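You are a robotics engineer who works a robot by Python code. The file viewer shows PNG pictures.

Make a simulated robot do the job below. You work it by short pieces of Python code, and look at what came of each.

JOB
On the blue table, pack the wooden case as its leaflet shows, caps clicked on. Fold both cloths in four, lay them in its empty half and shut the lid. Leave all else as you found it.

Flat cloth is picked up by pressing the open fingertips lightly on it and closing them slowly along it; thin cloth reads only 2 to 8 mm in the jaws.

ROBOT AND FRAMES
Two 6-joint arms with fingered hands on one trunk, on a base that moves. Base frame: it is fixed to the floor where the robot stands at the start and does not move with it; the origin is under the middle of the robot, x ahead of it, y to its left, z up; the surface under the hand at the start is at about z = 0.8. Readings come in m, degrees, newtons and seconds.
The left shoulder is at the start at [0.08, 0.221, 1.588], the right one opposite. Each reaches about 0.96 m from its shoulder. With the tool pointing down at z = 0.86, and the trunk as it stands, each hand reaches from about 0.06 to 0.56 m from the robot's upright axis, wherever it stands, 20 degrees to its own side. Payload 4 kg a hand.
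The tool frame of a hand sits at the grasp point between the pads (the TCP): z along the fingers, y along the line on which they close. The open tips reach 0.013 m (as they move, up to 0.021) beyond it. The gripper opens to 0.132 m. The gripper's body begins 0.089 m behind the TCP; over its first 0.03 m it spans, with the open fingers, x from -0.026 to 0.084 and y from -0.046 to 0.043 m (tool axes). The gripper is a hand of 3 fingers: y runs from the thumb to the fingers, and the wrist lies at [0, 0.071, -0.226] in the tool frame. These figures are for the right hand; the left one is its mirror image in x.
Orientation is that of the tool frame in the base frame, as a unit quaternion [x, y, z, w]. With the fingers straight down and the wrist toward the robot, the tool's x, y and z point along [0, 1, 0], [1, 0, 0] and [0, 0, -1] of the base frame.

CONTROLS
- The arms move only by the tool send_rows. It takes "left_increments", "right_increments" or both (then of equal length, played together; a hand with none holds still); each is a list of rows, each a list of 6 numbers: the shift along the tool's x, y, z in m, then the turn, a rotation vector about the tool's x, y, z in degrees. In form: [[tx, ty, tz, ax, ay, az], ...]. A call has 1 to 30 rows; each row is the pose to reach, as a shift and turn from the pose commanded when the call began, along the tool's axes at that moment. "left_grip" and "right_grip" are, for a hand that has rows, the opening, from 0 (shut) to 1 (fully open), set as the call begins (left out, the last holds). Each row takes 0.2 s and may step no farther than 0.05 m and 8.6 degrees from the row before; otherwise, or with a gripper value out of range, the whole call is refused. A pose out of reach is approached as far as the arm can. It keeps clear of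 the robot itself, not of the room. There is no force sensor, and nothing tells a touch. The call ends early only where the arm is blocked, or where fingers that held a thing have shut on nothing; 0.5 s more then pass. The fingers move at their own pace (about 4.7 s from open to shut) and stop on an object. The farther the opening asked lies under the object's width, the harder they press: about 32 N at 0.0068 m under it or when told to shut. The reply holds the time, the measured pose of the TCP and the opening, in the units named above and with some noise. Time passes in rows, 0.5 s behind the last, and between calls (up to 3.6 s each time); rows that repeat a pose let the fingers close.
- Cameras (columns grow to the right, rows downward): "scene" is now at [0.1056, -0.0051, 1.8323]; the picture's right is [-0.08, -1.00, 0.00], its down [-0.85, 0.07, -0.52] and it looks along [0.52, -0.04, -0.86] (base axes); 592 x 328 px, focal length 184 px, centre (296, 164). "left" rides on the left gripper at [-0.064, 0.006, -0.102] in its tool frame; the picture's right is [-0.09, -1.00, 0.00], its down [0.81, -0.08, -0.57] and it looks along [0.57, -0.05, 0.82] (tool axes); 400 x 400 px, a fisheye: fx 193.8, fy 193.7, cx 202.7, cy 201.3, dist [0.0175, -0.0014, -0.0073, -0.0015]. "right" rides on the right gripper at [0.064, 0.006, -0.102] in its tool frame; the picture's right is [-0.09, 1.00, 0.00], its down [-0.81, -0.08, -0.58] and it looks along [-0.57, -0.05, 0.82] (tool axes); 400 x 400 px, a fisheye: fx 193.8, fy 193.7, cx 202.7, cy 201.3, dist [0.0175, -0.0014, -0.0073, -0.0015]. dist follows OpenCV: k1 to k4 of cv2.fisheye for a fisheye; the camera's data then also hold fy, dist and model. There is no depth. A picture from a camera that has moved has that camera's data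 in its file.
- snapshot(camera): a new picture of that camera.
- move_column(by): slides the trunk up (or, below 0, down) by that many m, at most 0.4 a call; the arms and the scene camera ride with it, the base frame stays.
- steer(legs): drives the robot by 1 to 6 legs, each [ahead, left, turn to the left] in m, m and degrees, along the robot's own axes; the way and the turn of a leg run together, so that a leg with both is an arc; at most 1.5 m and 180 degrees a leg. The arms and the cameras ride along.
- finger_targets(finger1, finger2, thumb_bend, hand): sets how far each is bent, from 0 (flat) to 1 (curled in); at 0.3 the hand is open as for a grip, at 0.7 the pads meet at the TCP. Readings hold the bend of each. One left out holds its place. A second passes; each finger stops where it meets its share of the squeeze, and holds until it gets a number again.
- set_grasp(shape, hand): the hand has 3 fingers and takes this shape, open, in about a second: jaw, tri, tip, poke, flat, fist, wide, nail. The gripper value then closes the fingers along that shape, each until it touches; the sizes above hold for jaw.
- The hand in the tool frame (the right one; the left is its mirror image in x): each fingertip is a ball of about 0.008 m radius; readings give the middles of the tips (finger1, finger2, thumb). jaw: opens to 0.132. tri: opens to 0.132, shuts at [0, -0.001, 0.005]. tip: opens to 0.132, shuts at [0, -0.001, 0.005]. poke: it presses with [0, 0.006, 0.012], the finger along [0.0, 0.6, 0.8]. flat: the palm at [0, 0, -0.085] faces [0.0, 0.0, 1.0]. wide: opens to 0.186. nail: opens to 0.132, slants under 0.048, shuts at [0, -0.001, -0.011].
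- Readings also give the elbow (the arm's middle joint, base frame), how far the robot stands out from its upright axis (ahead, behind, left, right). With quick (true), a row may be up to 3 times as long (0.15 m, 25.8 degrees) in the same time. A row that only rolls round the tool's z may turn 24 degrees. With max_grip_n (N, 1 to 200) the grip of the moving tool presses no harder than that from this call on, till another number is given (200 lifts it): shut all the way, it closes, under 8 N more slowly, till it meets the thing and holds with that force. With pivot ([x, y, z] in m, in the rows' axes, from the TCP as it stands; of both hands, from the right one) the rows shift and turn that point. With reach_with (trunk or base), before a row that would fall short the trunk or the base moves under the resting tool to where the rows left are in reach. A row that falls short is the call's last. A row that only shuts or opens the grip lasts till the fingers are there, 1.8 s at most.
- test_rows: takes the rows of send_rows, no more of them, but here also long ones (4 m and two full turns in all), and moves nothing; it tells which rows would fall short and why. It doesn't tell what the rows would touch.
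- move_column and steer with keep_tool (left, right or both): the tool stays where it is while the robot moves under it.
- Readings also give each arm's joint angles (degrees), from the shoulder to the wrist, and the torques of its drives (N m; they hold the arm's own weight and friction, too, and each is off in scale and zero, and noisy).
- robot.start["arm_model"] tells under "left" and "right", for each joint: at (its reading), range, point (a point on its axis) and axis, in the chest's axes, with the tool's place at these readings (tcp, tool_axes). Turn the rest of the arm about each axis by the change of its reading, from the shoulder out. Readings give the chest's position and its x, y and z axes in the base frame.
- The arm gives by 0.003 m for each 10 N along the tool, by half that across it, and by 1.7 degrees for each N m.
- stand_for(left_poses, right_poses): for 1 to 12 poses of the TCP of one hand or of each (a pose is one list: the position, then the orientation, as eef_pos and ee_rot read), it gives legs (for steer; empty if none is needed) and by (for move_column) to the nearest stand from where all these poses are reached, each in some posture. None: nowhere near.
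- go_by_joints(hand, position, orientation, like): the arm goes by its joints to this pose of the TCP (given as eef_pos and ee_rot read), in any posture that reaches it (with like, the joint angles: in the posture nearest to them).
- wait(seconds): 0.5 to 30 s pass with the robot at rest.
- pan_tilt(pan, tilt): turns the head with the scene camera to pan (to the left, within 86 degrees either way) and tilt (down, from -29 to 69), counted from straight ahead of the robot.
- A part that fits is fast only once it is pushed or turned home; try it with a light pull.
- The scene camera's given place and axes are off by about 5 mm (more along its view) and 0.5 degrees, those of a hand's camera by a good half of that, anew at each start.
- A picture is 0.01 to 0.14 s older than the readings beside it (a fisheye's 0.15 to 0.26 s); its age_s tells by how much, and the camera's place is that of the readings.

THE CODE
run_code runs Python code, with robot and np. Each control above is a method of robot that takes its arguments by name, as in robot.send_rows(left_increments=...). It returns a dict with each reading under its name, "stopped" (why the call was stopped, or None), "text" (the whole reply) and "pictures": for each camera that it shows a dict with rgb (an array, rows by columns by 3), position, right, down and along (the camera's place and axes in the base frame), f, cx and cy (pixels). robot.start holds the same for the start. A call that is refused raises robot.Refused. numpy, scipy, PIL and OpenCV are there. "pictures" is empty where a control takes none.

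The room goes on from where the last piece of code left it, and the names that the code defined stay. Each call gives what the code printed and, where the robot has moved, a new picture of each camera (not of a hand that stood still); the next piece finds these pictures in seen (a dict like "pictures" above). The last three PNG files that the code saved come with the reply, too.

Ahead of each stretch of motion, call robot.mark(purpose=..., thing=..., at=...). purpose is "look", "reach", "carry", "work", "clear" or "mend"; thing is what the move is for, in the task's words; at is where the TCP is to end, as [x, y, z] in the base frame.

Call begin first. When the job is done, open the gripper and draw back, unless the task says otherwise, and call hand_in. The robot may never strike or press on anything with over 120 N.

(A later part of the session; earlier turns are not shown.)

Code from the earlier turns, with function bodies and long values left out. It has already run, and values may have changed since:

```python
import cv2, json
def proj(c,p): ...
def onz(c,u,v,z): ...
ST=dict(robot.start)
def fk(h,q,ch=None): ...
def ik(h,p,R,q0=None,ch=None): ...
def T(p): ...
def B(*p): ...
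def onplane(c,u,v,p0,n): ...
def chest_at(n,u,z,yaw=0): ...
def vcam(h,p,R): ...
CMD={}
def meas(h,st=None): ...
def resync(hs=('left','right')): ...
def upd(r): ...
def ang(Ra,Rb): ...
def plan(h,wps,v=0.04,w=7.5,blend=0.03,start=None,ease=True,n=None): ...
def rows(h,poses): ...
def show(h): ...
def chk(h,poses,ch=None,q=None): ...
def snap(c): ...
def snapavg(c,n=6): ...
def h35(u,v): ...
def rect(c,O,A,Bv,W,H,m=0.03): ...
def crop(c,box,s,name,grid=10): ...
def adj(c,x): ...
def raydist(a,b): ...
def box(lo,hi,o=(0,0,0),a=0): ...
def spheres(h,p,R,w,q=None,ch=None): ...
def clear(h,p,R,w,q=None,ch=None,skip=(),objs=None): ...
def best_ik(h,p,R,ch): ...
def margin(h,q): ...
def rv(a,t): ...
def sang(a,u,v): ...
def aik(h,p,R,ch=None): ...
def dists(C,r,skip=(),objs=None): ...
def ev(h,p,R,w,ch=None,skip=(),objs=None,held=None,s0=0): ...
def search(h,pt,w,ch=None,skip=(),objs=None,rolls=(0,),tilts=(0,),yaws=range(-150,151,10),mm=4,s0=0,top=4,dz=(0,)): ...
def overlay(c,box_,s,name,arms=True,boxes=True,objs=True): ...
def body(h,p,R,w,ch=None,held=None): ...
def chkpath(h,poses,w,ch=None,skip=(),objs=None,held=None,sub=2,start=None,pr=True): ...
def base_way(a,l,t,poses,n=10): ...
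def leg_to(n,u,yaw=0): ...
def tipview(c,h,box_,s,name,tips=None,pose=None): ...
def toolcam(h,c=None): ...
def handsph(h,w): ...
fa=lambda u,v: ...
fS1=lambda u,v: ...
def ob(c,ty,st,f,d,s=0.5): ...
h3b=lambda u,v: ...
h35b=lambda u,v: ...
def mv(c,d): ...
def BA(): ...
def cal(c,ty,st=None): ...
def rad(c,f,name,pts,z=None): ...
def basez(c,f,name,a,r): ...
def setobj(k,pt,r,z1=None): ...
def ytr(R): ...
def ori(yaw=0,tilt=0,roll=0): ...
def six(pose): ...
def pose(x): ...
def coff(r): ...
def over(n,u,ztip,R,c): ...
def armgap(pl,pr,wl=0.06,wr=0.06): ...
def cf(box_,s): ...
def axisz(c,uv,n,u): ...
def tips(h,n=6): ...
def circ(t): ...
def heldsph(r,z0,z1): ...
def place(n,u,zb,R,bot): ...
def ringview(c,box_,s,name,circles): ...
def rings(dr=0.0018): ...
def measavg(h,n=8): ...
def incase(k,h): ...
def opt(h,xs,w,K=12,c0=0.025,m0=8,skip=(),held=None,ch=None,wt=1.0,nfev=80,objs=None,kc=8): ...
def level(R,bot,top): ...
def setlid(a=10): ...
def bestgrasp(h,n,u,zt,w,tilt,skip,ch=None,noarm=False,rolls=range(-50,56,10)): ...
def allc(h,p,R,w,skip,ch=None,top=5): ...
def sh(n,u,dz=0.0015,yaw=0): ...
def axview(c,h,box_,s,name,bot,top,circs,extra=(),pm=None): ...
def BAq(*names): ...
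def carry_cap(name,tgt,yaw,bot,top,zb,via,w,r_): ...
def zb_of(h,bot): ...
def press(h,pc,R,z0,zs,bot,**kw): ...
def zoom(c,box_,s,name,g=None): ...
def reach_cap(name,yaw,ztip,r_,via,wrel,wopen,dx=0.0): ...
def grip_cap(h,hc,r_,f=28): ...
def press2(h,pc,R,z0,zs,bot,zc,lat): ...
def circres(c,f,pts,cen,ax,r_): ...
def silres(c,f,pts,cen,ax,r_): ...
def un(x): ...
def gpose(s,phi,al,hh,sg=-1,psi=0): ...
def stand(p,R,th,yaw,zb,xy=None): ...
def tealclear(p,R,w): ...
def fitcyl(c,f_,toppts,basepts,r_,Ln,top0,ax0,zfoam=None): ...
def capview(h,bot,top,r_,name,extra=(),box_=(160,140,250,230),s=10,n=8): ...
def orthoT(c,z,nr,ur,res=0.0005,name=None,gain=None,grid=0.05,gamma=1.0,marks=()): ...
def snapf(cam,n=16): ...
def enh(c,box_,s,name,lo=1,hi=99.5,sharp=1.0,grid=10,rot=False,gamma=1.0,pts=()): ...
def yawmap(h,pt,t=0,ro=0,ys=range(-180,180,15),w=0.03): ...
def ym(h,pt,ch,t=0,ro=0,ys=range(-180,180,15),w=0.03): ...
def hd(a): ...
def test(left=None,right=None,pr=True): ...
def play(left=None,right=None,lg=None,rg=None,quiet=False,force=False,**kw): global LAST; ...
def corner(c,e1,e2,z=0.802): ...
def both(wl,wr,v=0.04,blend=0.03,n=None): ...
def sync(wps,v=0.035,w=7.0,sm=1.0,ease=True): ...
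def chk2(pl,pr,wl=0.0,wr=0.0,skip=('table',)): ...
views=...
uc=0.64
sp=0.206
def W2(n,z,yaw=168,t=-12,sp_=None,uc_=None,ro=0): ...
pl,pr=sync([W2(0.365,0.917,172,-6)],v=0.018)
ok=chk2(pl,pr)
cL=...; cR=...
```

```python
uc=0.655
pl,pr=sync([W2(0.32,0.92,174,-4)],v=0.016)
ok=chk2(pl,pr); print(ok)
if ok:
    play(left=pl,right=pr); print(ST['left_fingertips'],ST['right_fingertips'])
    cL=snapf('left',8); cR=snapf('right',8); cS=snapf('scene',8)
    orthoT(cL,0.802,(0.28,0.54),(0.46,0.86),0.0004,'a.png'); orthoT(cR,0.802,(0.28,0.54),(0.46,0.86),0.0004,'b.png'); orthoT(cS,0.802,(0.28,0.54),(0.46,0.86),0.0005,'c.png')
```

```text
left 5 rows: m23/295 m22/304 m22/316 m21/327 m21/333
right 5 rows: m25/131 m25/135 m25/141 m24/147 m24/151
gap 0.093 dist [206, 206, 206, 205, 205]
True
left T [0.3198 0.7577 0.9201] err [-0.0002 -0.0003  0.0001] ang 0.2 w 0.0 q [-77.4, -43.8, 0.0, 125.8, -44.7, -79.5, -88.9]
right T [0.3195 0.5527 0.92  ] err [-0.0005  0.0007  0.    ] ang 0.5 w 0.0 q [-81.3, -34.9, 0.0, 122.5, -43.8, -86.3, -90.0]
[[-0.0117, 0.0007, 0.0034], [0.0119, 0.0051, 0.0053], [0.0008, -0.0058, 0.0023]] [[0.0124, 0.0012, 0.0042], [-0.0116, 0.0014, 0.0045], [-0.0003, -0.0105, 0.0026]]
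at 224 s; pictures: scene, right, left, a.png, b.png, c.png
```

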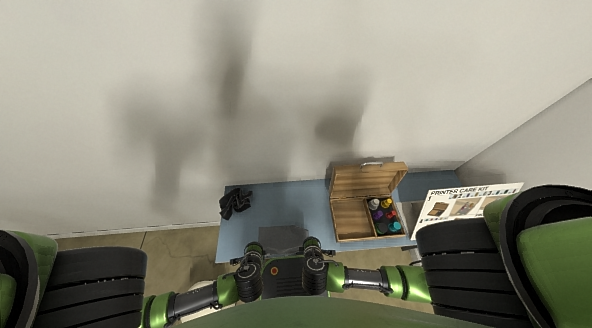

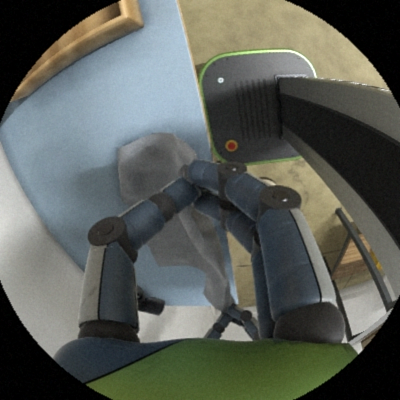

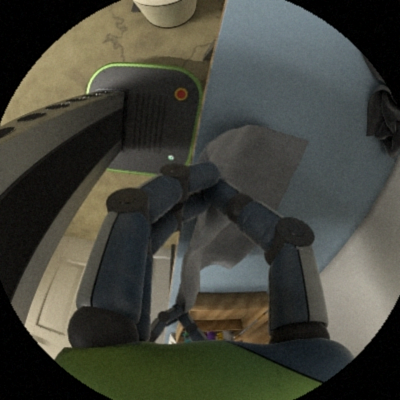

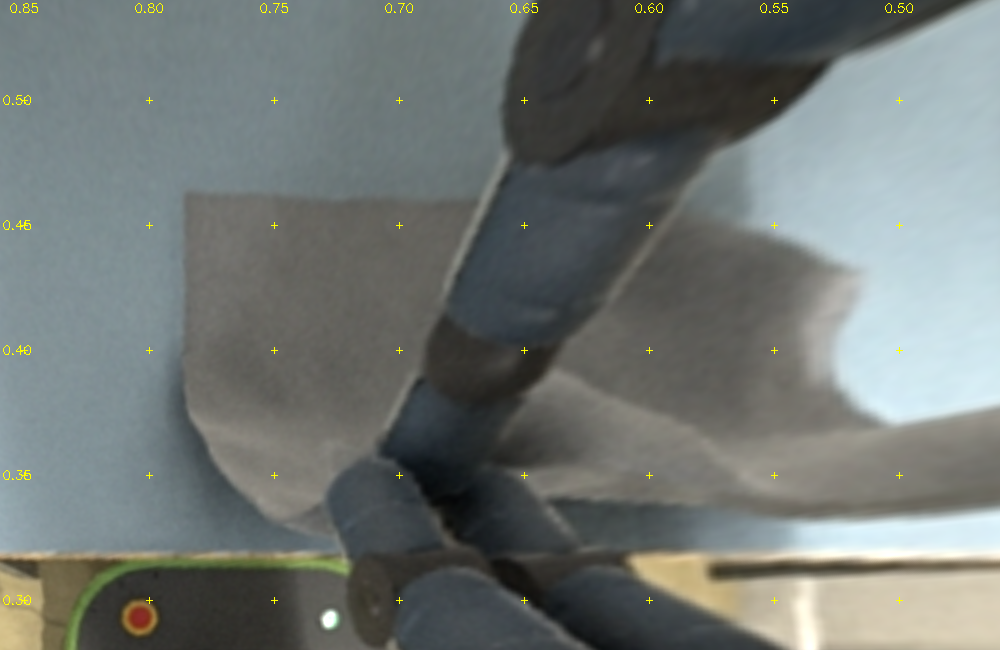

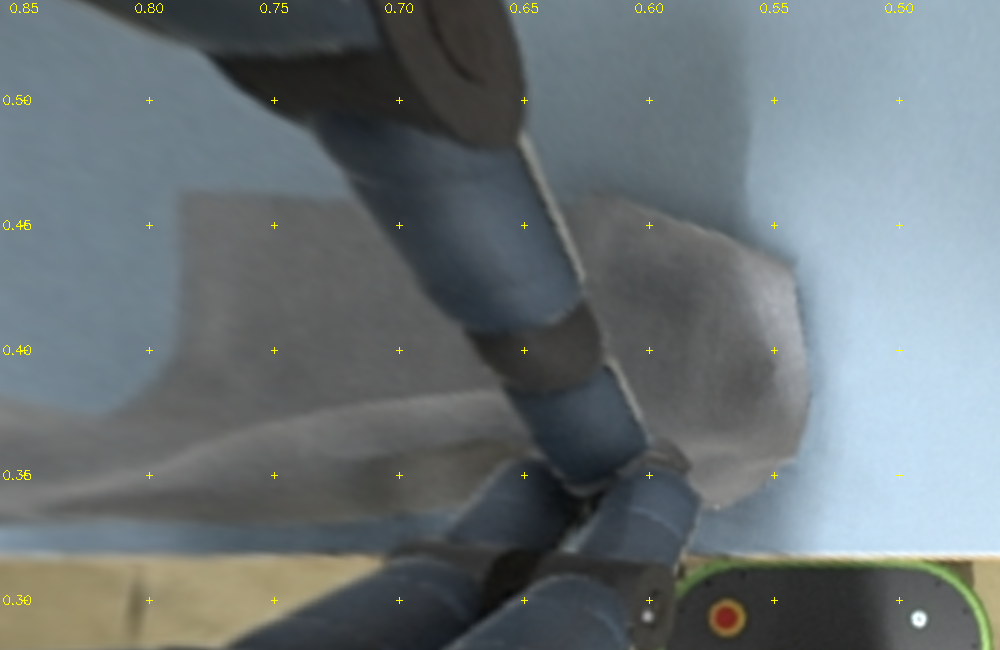

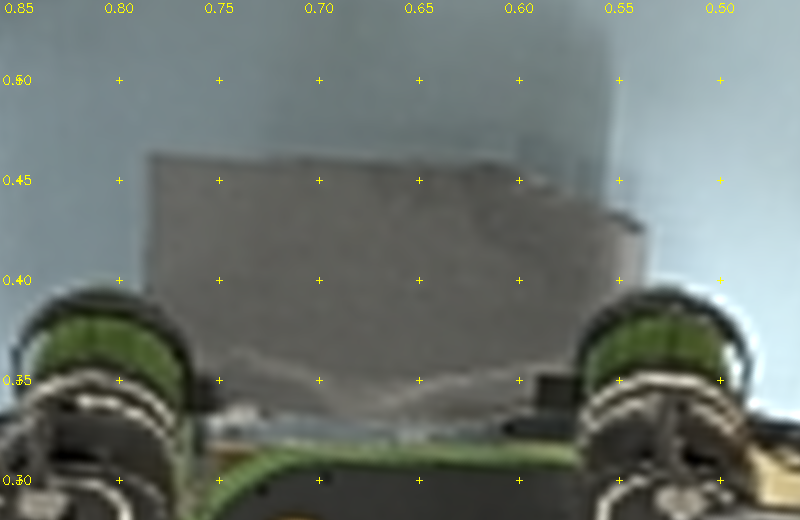

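```python
uc=0.645; sp=0.210
pl,pr=sync([W2(0.45,1.03,170,-12),W2(0.605,1.05,170,-12)],v=0.035)
ok=chk2(pl,pr); print(ok)
if ok:
    robot.mark(purpose='mend',thing='light grey cloth: tucked corner',at=[float(x) for x in pl[-1][0]])
    play(left=pl,right=pr); print(ST['left_fingertips'],ST['right_fingertips'])
    cL=snapf('left',8); cR=snapf('right',8); cS=snapf('scene',8)
    enh(cL,(130,80,260,330),4,'a.png',lo=5,hi=95); enh(cR,(160,80,290,330),4,'b.png',lo=5,hi=95); enh(cS,(240,150,330,220),10,'c.png')
```

```text
left 11 rows: m19/321 m16/297 m14/273 m12/249 m11/224 m11/194 m12/161 m14/127 m17/94 m20/68 m22/58
right 11 rows: m23/152 m20/155 m17/165 m15/179 m13/175 m13/157 m14/141 m17/127 m20/94 m23/68 m25/58
gap 0.06 dist [206, 207, 208, 208, 209, 209, 209, 209, 209, 209, 209]
True
left T [0.6045 0.7504 1.0508] err [-0.0005  0.0004  0.0008] ang 0.1 w 0.0 q [-22.9, -9.4, 0.0, 124.6, -27.1, -70.3, -148.3]
right T [0.6054 0.5389 1.0495] err [ 0.0004 -0.0011 -0.0005] ang 0.3 w 0.0 q [-28.7, -6.8, 0.0, 121.9, -31.0, -72.9, -143.5]
[[-0.0117, 0.0007, 0.0034], [0.0119, 0.0051, 0.0053], [0.0008, -0.0058, 0.0023]] [[0.0124, 0.0012, 0.0042], [-0.0116, 0.0014, 0.0045], [-0.0003, -0.0105, 0.0026]]
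at 227 s; pictures: scene, right, left, a.png, b.png, c.png
```

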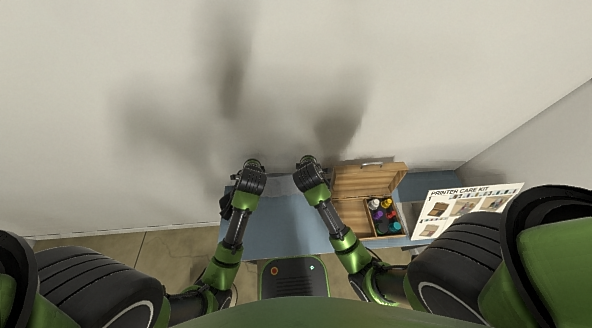

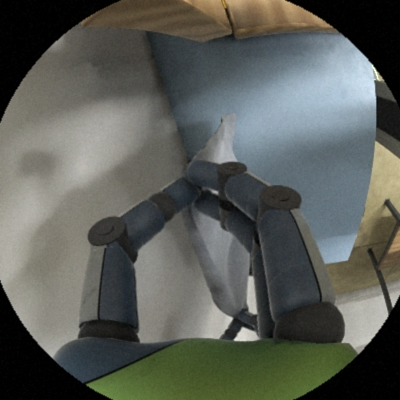

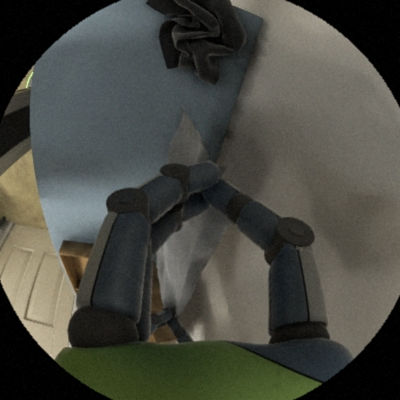

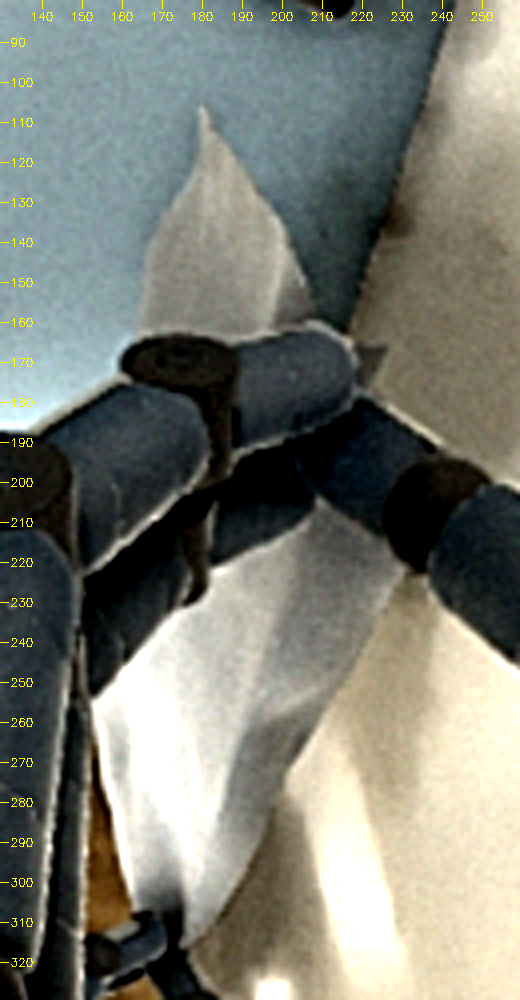

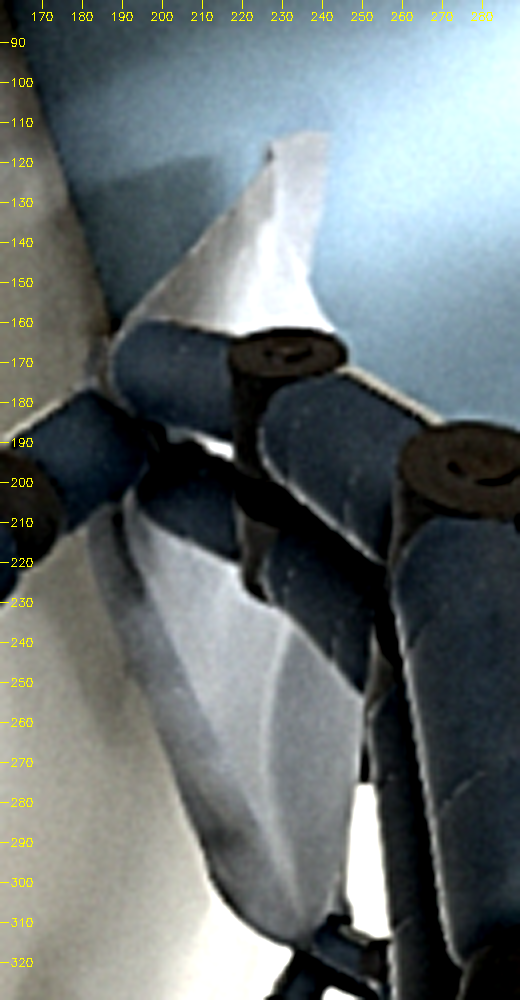

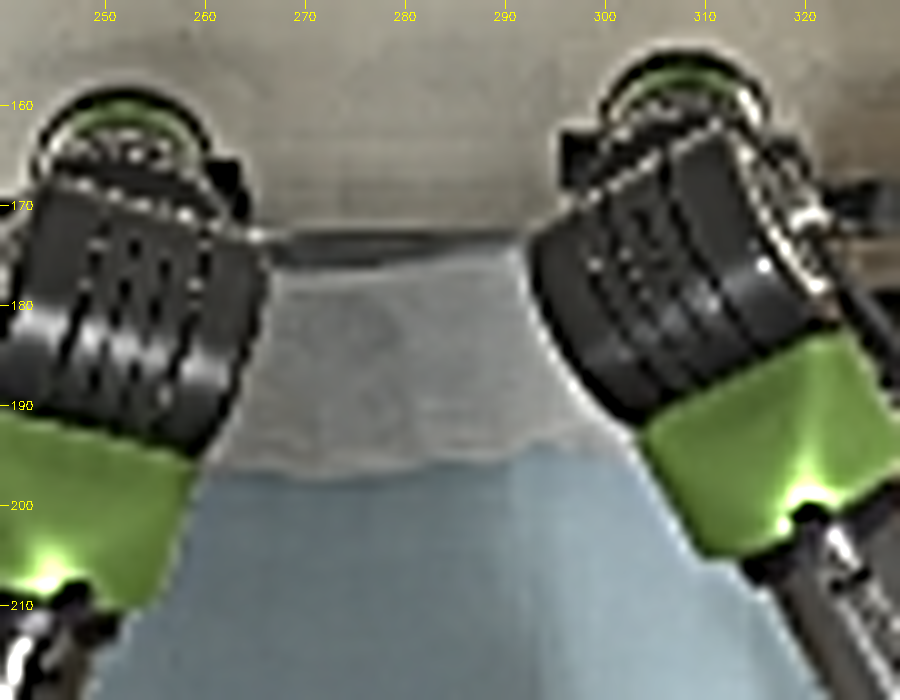

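```python
for z in (0.81,0.825,0.84):
    print(z,'L tip',T(onz(cL,180,105,z)).round(3),'R tip',T(onz(cR,242,113,z)).round(3),'R bend',T(onz(cR,227,116,z)).round(3),'hem',[T(onz(cS,x,y,z)).round(3)[:2] for x,y in((262,196),(272,197.5),(285,195.5),(295,193.5),(302,195))])
cL=snapf('left',30); cR=snapf('right',30)
enh(cL,(155,95,215,165),14,'a.png',lo=2,hi=99,pts=[B(0.607,0.77,z) for z in np.arange(0.825,1.03,0.025)]); enh(cR,(190,100,255,165),14,'b.png',lo=2,hi=99,pts=[B(0.607,0.52,z) for z in np.arange(0.825,1.03,0.025)])
for n,z,t in ((0.29,1.0,0),(0.29,1.0,10),(0.30,1.0,15),(0.36,1.03,0),(0.36,1.03,8)):
    a,b=W2(n,z,172,t); pl,pr=sync([(a,b)]); print(n,z,t,ev('left',*pose(a),0),ev('right',*pose(b),0),test(pl,pr,pr=False))
```

```text
0.81 L tip [0.609 0.773 0.81 ] R tip [0.583 0.539 0.81 ] R bend [0.609 0.54  0.81 ] hem [array([0.625, 0.768]), array([0.611, 0.714]), array([0.617, 0.642]), array([0.624, 0.586]), array([0.612, 0.549])]
0.825 L tip [0.607 0.774 0.825] R tip [0.582 0.537 0.825] R bend [0.607 0.537 0.825] hem [array([0.618, 0.766]), array([0.605, 0.712]), array([0.611, 0.642]), array([0.618, 0.587]), array([0.606, 0.55 ])]
0.84 L tip [0.605 0.776 0.84 ] R tip [0.581 0.534 0.84 ] R bend [0.605 0.534 0.84 ] hem [array([0.612, 0.764]), array([0.599, 0.711]), array([0.605, 0.641]), array([0.612, 0.587]), array([0.6  , 0.551])]
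0.29 1.0 0 (6.7, 0.1898, 'table', 14) (9.2, 0.1898, 'table', 14) True
0.29 1.0 10 (5.6, 0.1886, 'table', 14) (8.0, 0.1886, 'table', 14) True
0.3 1.0 15 (6.3, 0.1873, 'table', 14) (8.7, 0.1873, 'table', 14) True
0.36 1.03 0 (3.7, 0.219, 'table', 0) (6.3, 0.2112, 'cfront', 0) True
0.36 1.03 8 (4.1, 0.2179, 'table', 14) (6.6, 0.2123, 'cfront', 0) True
at 227 s; pictures: scene, a.png, b.png
```

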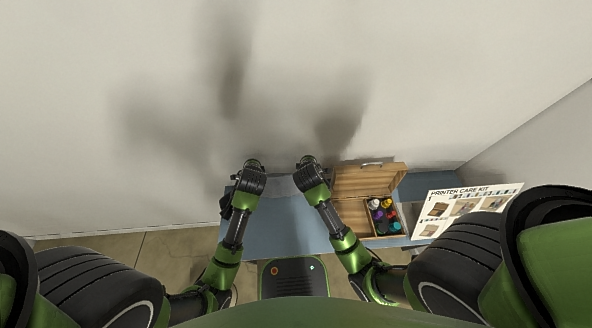

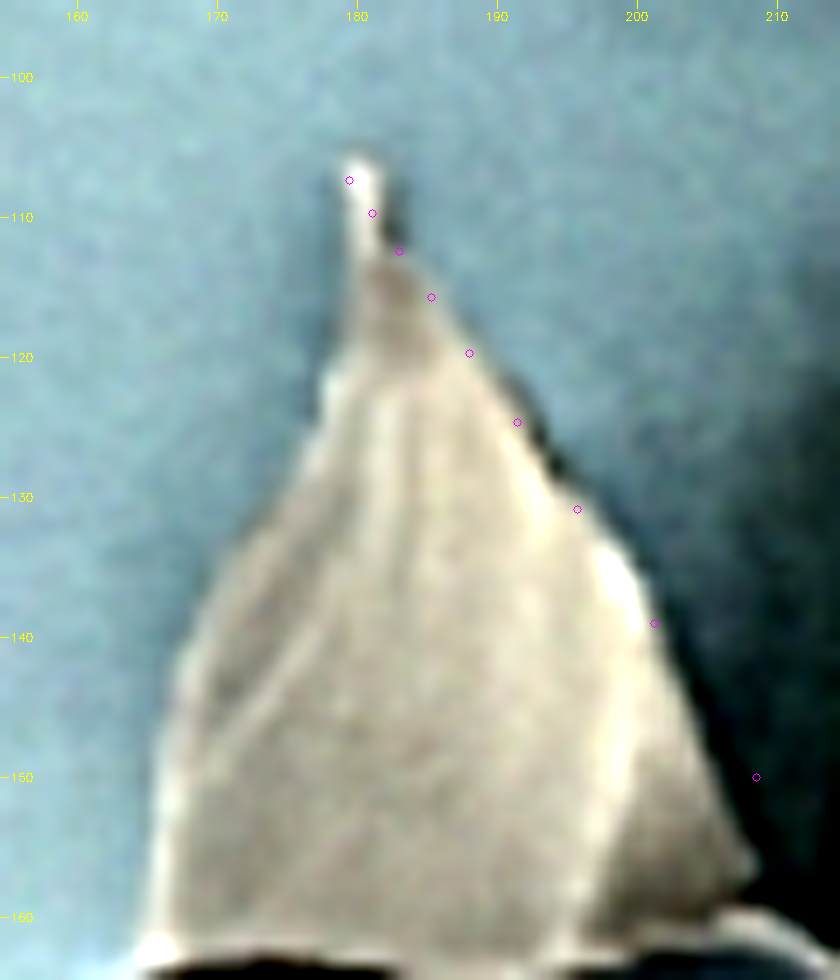

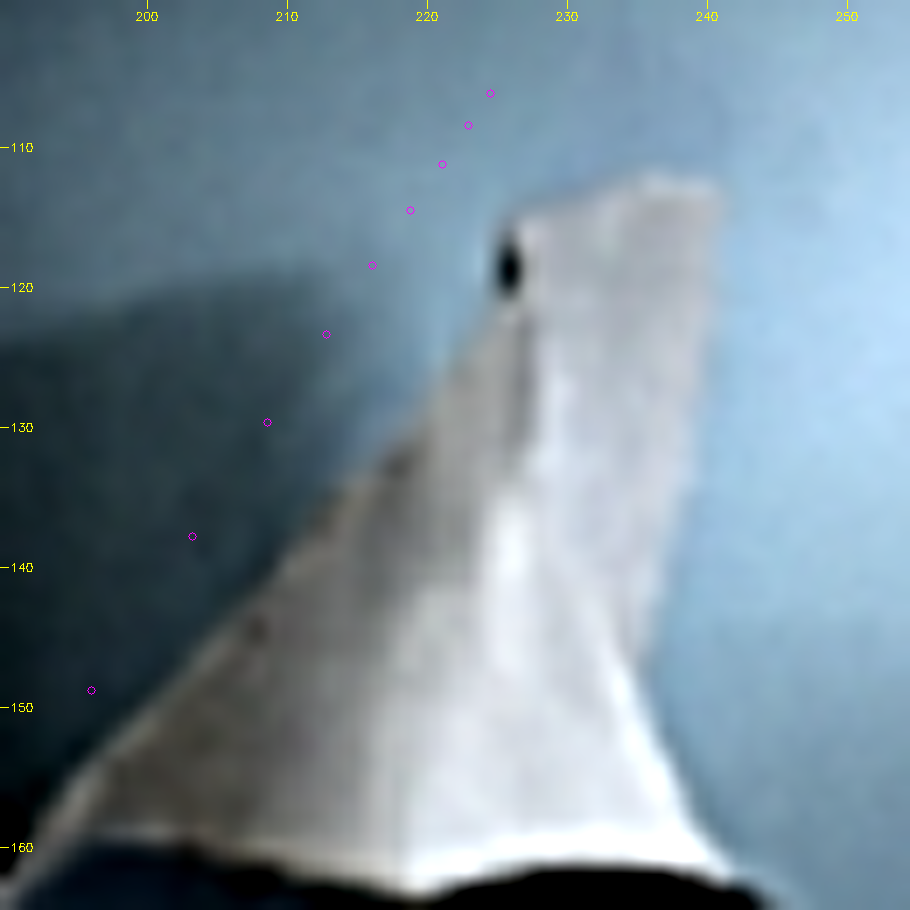

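```python
uc=0.64
pl,pr=sync([W2(0.47,1.05,170,-6),W2(0.385,1.04,172,2)],v=0.04)
CM=dict(CMD); CMD['left'],CMD['right']=pl[-1],pr[-1]
pl2,pr2=sync([W2(0.43,1.015,172,0),W2(0.575,0.912,172,-15)],v=0.024); CMD.update(CM)
pl+=pl2; pr+=pr2
ok=chk2(pl,pr); print(ok)
if ok:
    robot.mark(purpose='work',thing='light grey cloth: lay the lower half',at=[float(x) for x in pl[-1][0]])
    play(left=pl,right=pr); print(ST['left_fingertips'],ST['right_fingertips'])
    cL=snapf('left',8); cR=snapf('right',8); cS=snapf('scene',8)
    orthoT(cL,0.802,(0.36,0.62),(0.44,0.84),0.0004,'a.png'); orthoT(cR,0.802,(0.36,0.62),(0.44,0.84),0.0004,'b.png'); orthoT(cS,0.802,(0.36,0.62),(0.44,0.84),0.0005,'c.png')
```

```text
left 20 rows: m21/67 m17/92 m13/124 m10/155 m7/187 m5/217 m4/244 m4/260 m4/254 m6/236 m9/219 m13/202 m16/187 m19/171 m23/155 m26/139 m30/123 m34/108 m37/96 m40/91
right 20 rows: m23/67 m19/92 m15/124 m12/138 m9/152 m7/170 m6/188 m5/200 m6/195 m8/179 m11/165 m14/153 m18/141 m21/132 m24/123 m28/117 m32/103 m36/90 m39/81 m41/77
gap 0.061 dist [210, 209, 209, 210, 209, 209, 209, 209, 209, 209, 209, 209, 209, 209, 209, 209, 209, 209, 209, 209]
True
left T [0.5747 0.7448 0.913 ] err [-0.0003 -0.0002  0.001 ] ang 0.3 w 0.0 q [-26.9, -17.3, 0.0, 107.0, -39.6, -47.7, -128.7]
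right T [0.5747 0.5343 0.9115] err [-0.0003 -0.0007 -0.0005] ang 0.4 w 0.0 q [-31.5, -15.4, 0.0, 105.2, -42.3, -50.6, -124.5]
[[-0.0117, 0.0007, 0.0034], [0.0119, 0.0051, 0.0053], [0.0008, -0.0058, 0.0023]] [[0.0124, 0.0012, 0.0042], [-0.0116, 0.0014, 0.0045], [-0.0003, -0.0105, 0.0026]]
at 232 s; pictures: scene, right, left, a.png, b.png, c.png
```

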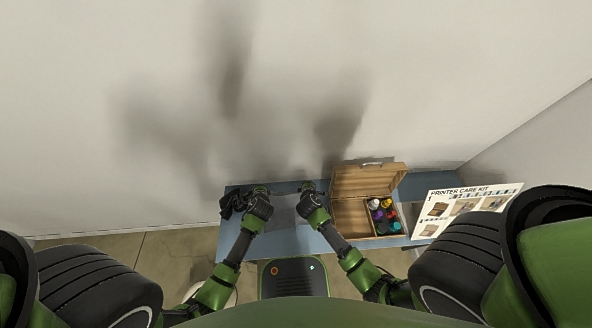

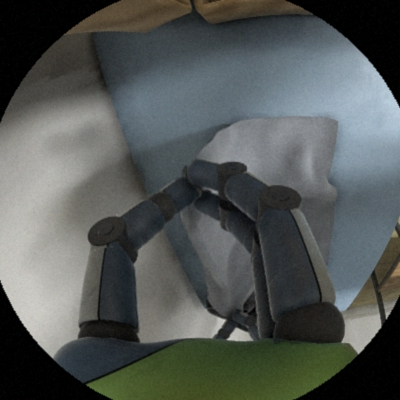

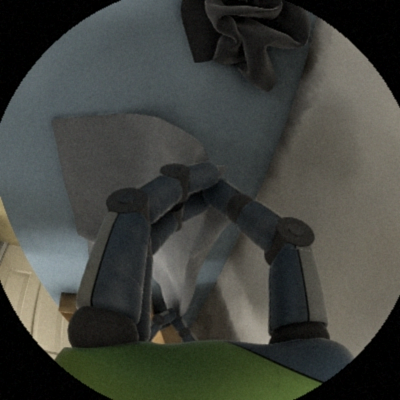

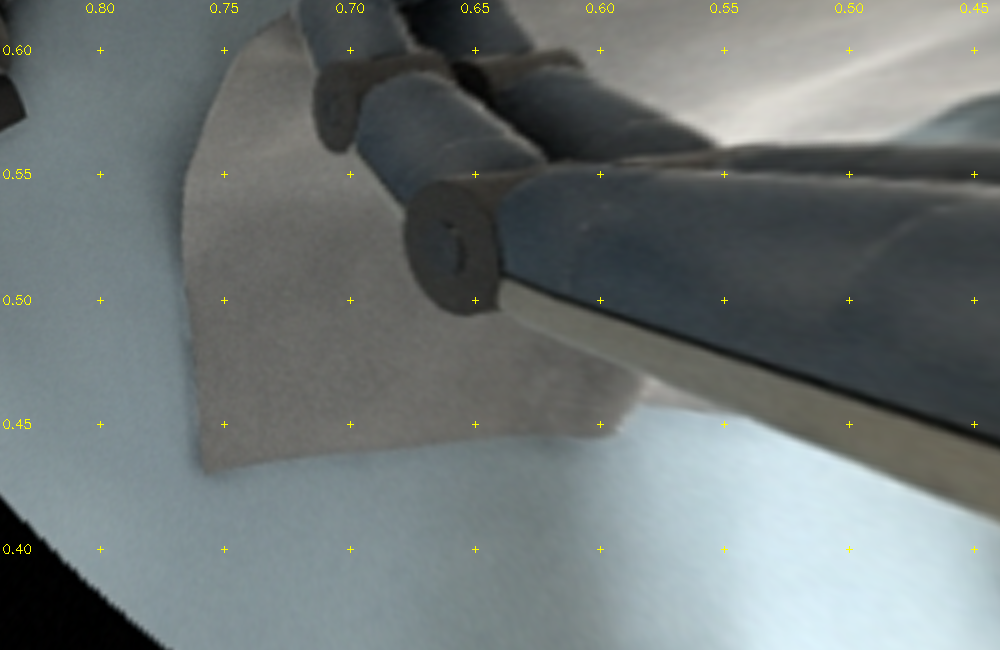

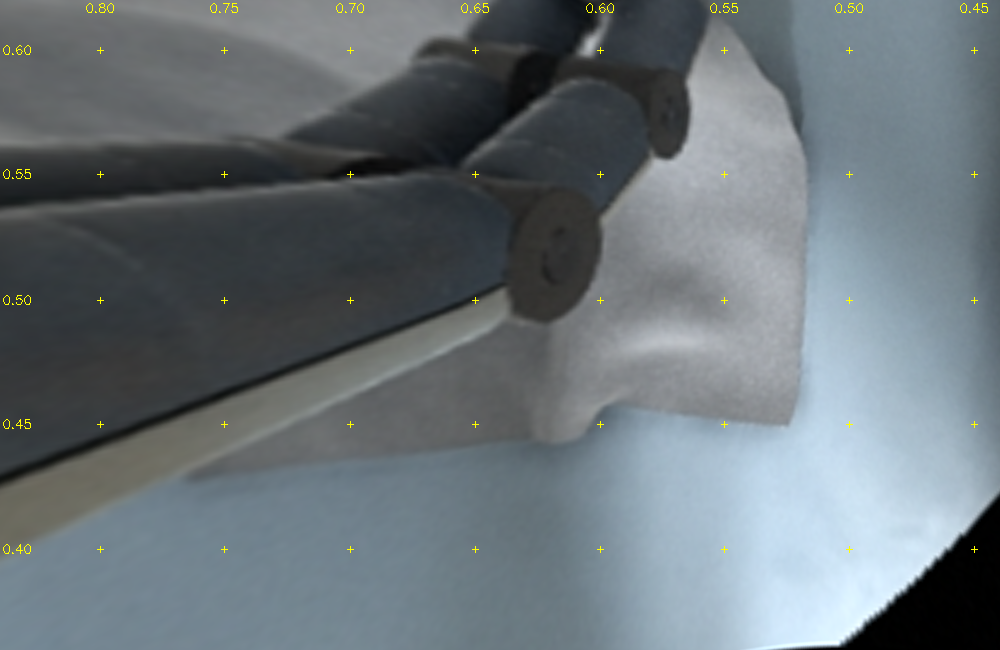

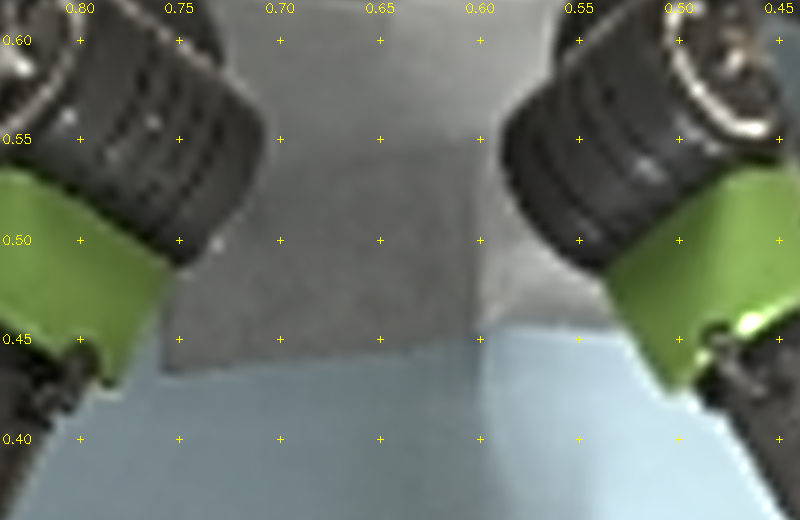

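```python
def W3(nl,nr,z,yaw=172,t=-15): return ([nl,uc+sp/2,z,-yaw,t,0],[nr,uc-sp/2,z,yaw,t,0])
uc=0.641
pl,pr=sync([W3(0.562,0.567,0.894,172,-18),W3(0.503,0.517,0.868,172,-25),W3(0.464,0.481,0.824,172,-30)],v=0.02)
ok=chk2(pl,pr); print(ok,ev('left',*pl[-1],0.0),ev('left',*pl[-1],0.03))
if ok:
    robot.mark(purpose='work',thing='light grey cloth: first fold',at=[float(x) for x in pl[-1][0]])
    play(left=pl,right=pr); print(ST['left_fingertips'],ST['right_fingertips'])
    cL=snapf('left',8); cR=snapf('right',8); cS=snapf('scene',8)
    enh(cL,(60,60,360,330),3,'a.png',grid=20); enh(cR,(50,60,350,330),3,'b.png',grid=20); orthoT(cS,0.802,(0.36,0.62),(0.44,0.84),0.0005,'c.png')
```

```text
left 9 rows: m41/95 m42/108 m43/126 m41/145 m39/164 m38/182 m38/197 m38/210 m38/217
right 9 rows: m43/79 m44/86 m45/97 m45/111 m43/111 m43/107 m43/94 m43/86 m43/82
gap 0.073 dist [210, 210, 210, 210, 210, 210, 210, 210, 210]
True (38.8, 0.0097, 'table', 0) (38.8, 0.0022, 'table', 0)
left T [0.4644 0.746  0.8247] err [ 0.0004 -0.      0.0007] ang 0.3 w 0.0 q [-57.3, -27.5, 0.0, 90.8, -81.5, -59.7, -69.7]
right T [0.4807 0.5362 0.824 ] err [-0.0003  0.0002  0.    ] ang 0.4 w 0.0 q [-57.5, -23.1, 0.0, 88.4, -79.9, -60.1, -72.2]
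[[-0.0117, 0.0007, 0.0034], [0.0124, 0.0054, 0.0062], [0.0008, -0.0058, 0.0023]] [[0.0124, 0.0012, 0.0042], [-0.0116, 0.0014, 0.0045], [-0.0003, -0.0105, 0.0026]]
at 234 s; pictures: scene, right, left, a.png, b.png, c.png
```

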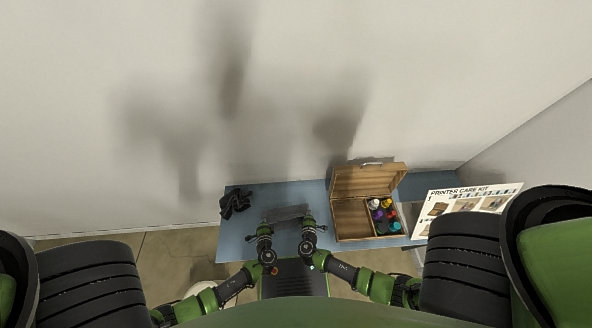

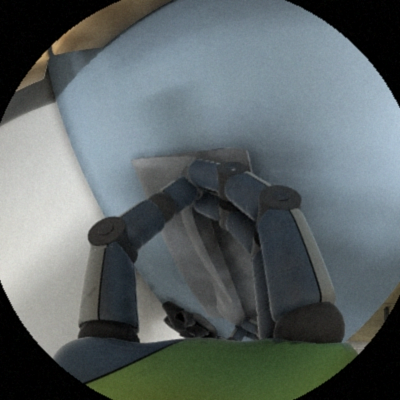

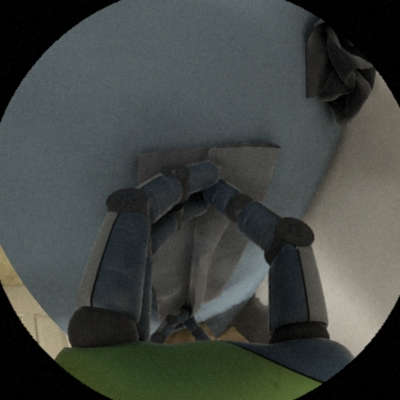

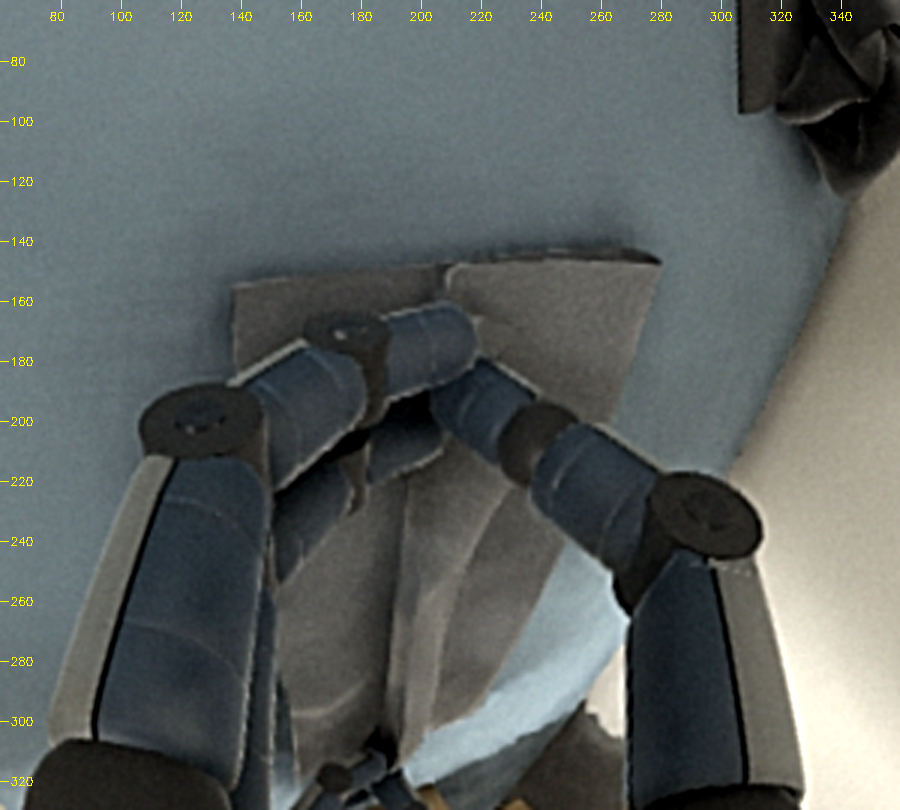

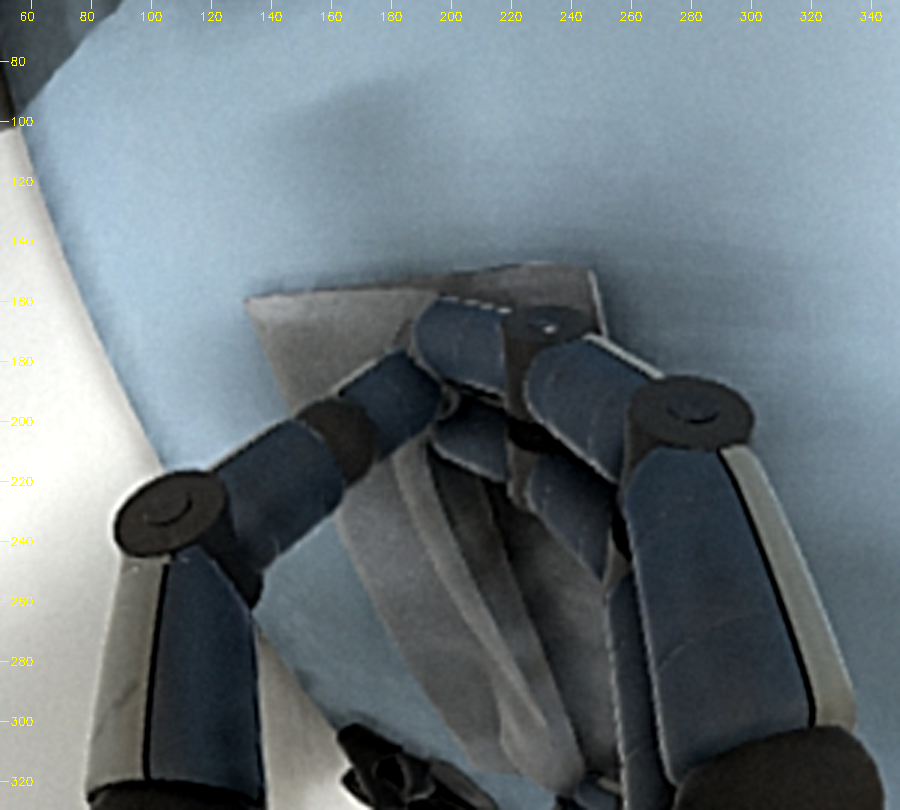

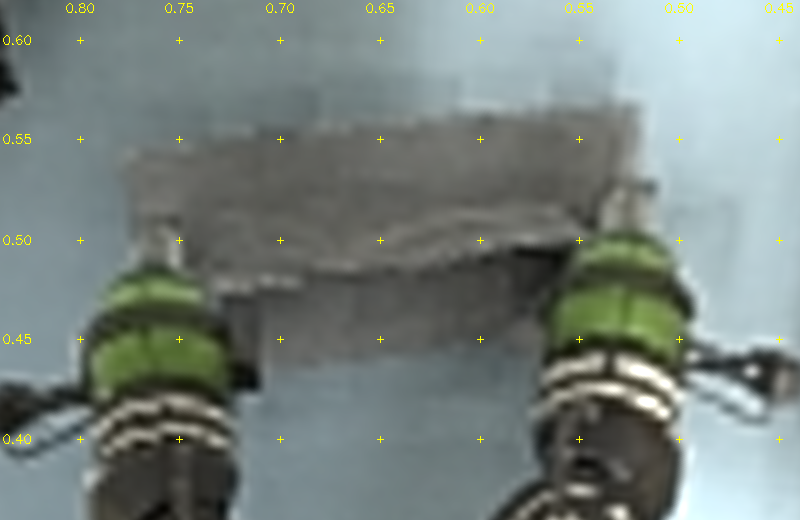

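```python
print(T(onz(cL,137.5,155,0.802)),T(onz(cL,280,147,0.806)),T(onz(cR,247,149,0.802)),T(onz(cR,131,159,0.806)))
pl,pr=sync([W3(0.460,0.477,0.826,172,-30)],v=0.02,ease=False); pl*=3; pr*=3
robot.mark(purpose='clear',thing='light grey cloth: first fold',at=[float(x) for x in B(0.43,0.75,0.87)])
play(left=pl,right=pr,lg=0.018/0.132,rg=0.018/0.132); print(ST['left_fingertips'],ST['right_fingertips'])
cL=snapf('left',8); cR=snapf('right',8); enh(cL,(110,110,310,330),3,'a.png',grid=20); enh(cR,(100,110,300,330),3,'b.png',grid=20)
```

```text
[0.4265 0.7631 0.802 ] [0.5484 0.7758 0.806 ] [0.4535 0.5174 0.802 ] [0.5599 0.5194 0.806 ]
left T [0.4598 0.7456 0.8271] err [-0.0002 -0.0004  0.0011] ang 0.3 w 0.0178 q [-58.8, -28.0, 0.0, 91.6, -80.8, -61.1, -69.8]
right T [0.4767 0.536  0.8254] err [-0.0003  0.     -0.0006] ang 0.4 w 0.0185 q [-58.5, -23.5, 0.0, 88.9, -79.5, -61.0, -72.2]
[[-0.0122, 0.0173, 0.0051], [0.012, 0.0179, 0.0049], [0.0002, -0.0174, 0.0035]] [[0.0108, 0.0166, 0.0064], [-0.012, 0.0173, 0.0056], [0.0, -0.0182, 0.0038]]
at 235 s; pictures: scene, right, left, a.png, b.png
```

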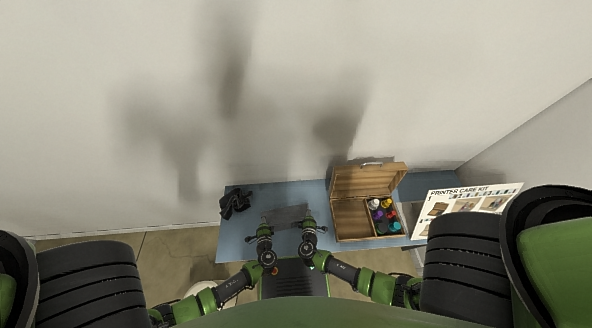

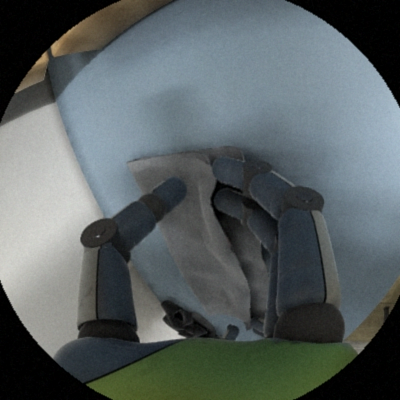

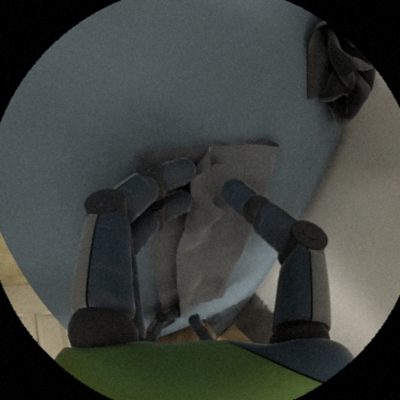

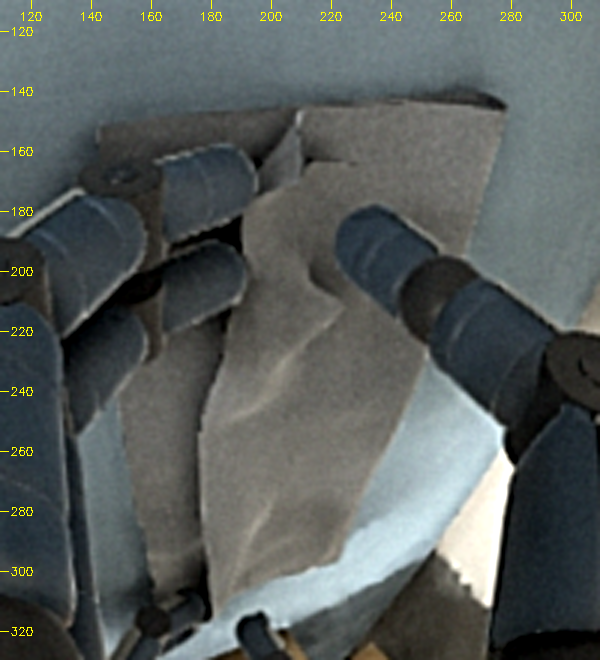

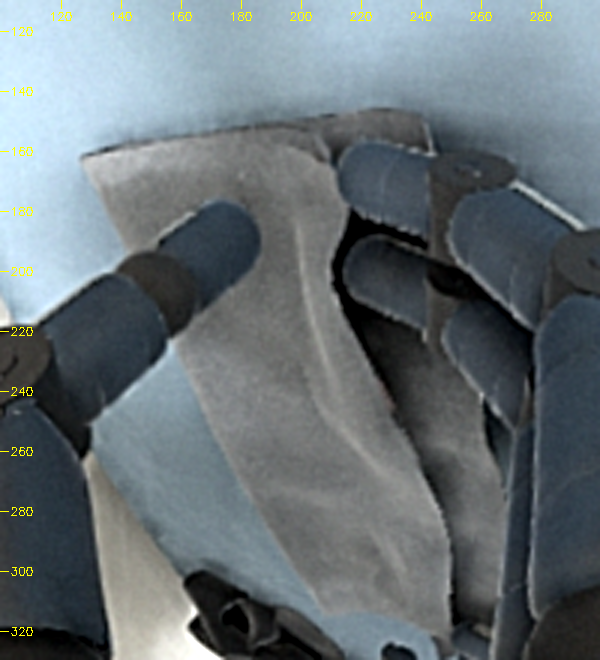

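```python
pl,pr=sync([W3(0.435,0.452,0.843,172,-26),([0.43,0.765,0.89,-168,-12,0],[0.44,0.525,0.89,168,-12,0])],v=0.025)
ok=chk2(pl,pr,0.018,0.018); print(ok)
if ok:
    play(left=pl,right=pr)
    def maps(nr=(0.36,0.62),ur=(0.44,0.84),n=10,z=0.804):
        global cL,cR,cS
        cL=snapf('left',n); cR=snapf('right',n); cS=snapf('scene',n)
        orthoT(cL,z,nr,ur,0.0004,'a.png'); orthoT(cR,z,nr,ur,0.0004,'b.png'); orthoT(cS,z,nr,ur,0.0005,'c.png')
    maps()
```

```text
left 5 rows: m37/227 m34/234 m32/237 m32/234 m32/232
right 5 rows: m41/87 m39/97 m37/107 m37/107 m35/108
gap 0.076 dist [211, 215, 226, 236, 240]
True
left T [0.4296 0.7646 0.8906] err [-0.0004 -0.0004  0.0006] ang 0.4 w 0.0178 q [-45.9, -34.6, 0.0, 114.7, -51.6, -58.6, -102.5]
right T [0.4392 0.5254 0.8896] err [-0.0008  0.0004 -0.0004] ang 0.4 w 0.0178 q [-51.2, -29.3, 0.0, 112.1, -51.0, -64.6, -101.2]
at 237 s; pictures: scene, right, left, a.png, b.png, c.png
```

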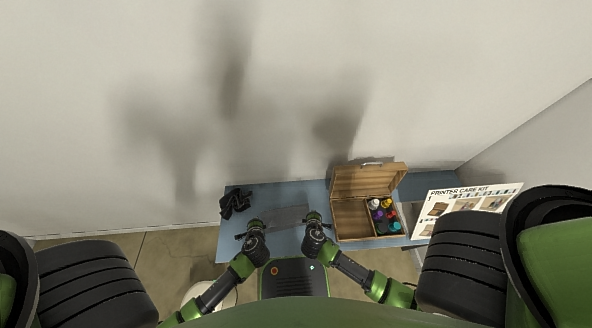

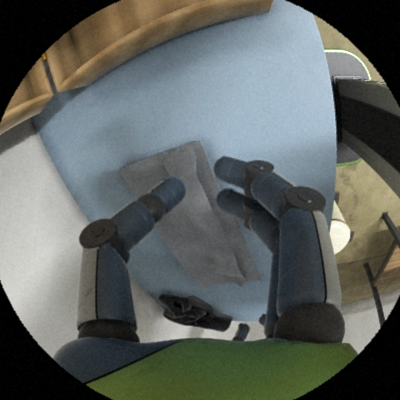

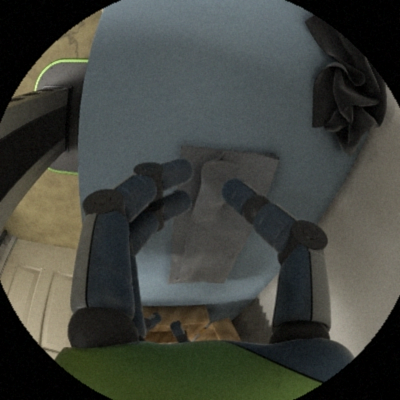

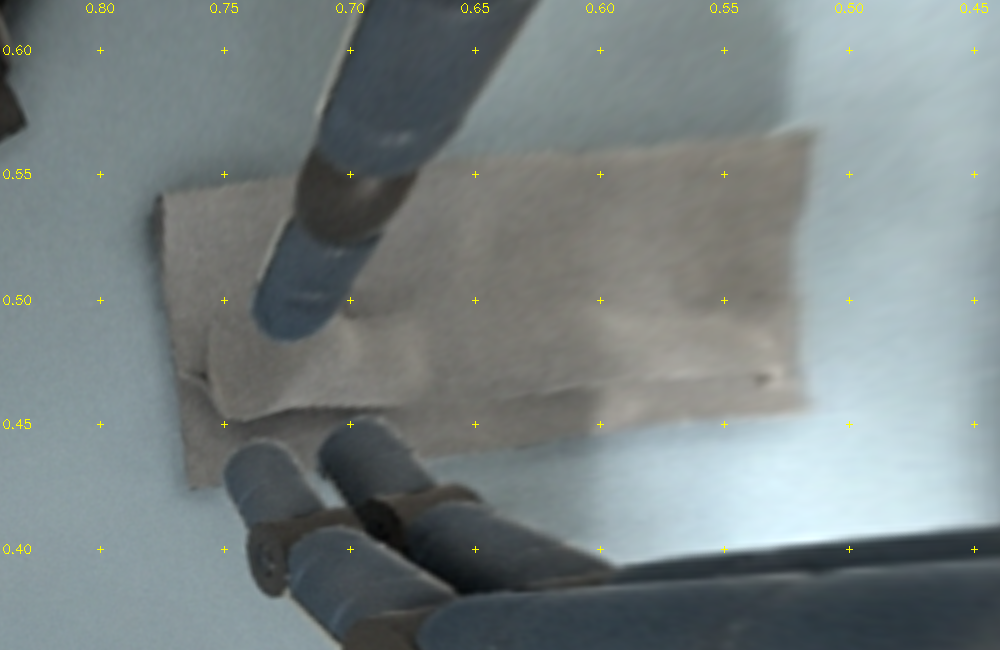

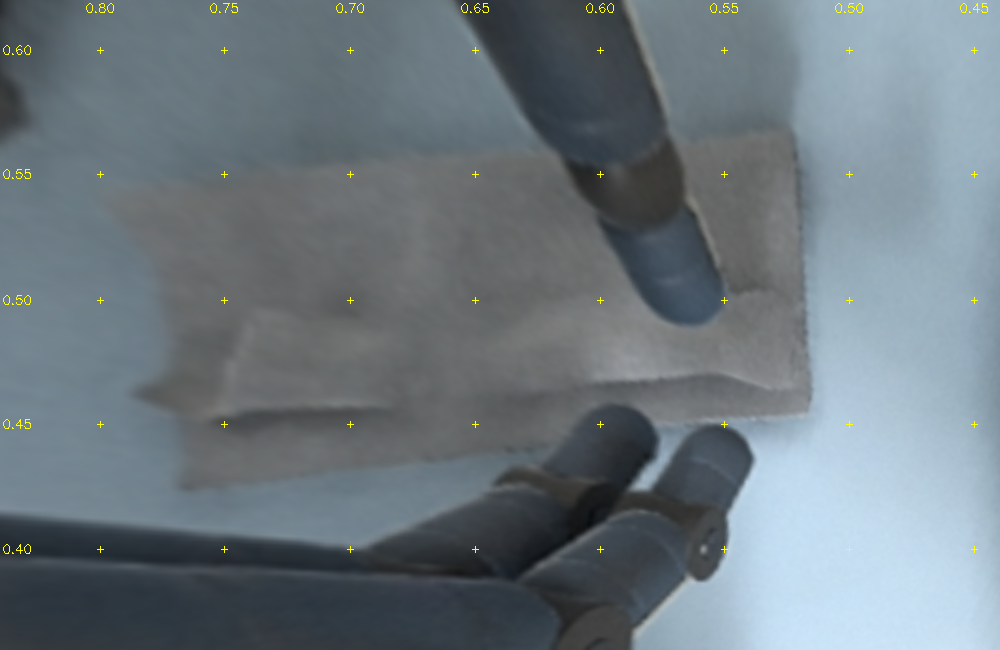

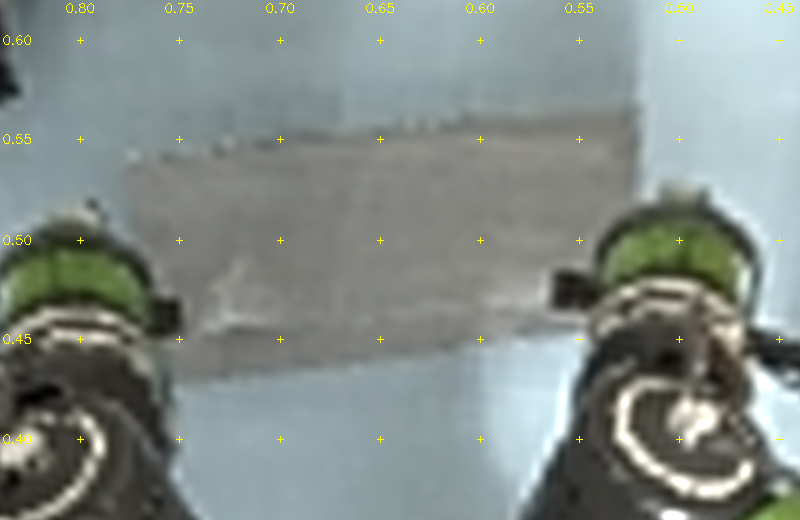

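```python
cL=snapf('left',40); cR=snapf('right',40)
def orthoE(c,z,nr,ur,name,res=0.00028,lo=60,hi=130,sharp=1.0,marks=(),grid=0.02):
    c=dict(c); a=np.asarray(c['rgb']).astype(np.float32).mean(2); a=a+sharp*(a-cv2.GaussianBlur(a,(0,0),1.5))
    uv=proj(c,np.array([B(n,u,z) for n in np.linspace(*nr,30)[7:-7] for u in np.linspace(*ur,30)[4:-4]])).astype(int); v=a[uv[:,1].clip(0,a.shape[0]-1),uv[:,0].clip(0,a.shape[1]-1)]
    m=np.median(v); a=np.clip((a/m*100-lo)/(hi-lo),0,1)*255; c['rgb']=np.repeat(a[...,None],3,2)
    return orthoT(c,z,nr,ur,res,name,gain=1.0,grid=grid,marks=marks)
orthoE(cL,0.806,(0.41,0.58),(0.50,0.79),'a.png',lo=70,hi=130); orthoE(cR,0.806,(0.41,0.58),(0.50,0.79),'b.png',lo=70,hi=130)
```

```text
at 237 s; pictures: a.png, b.png
```

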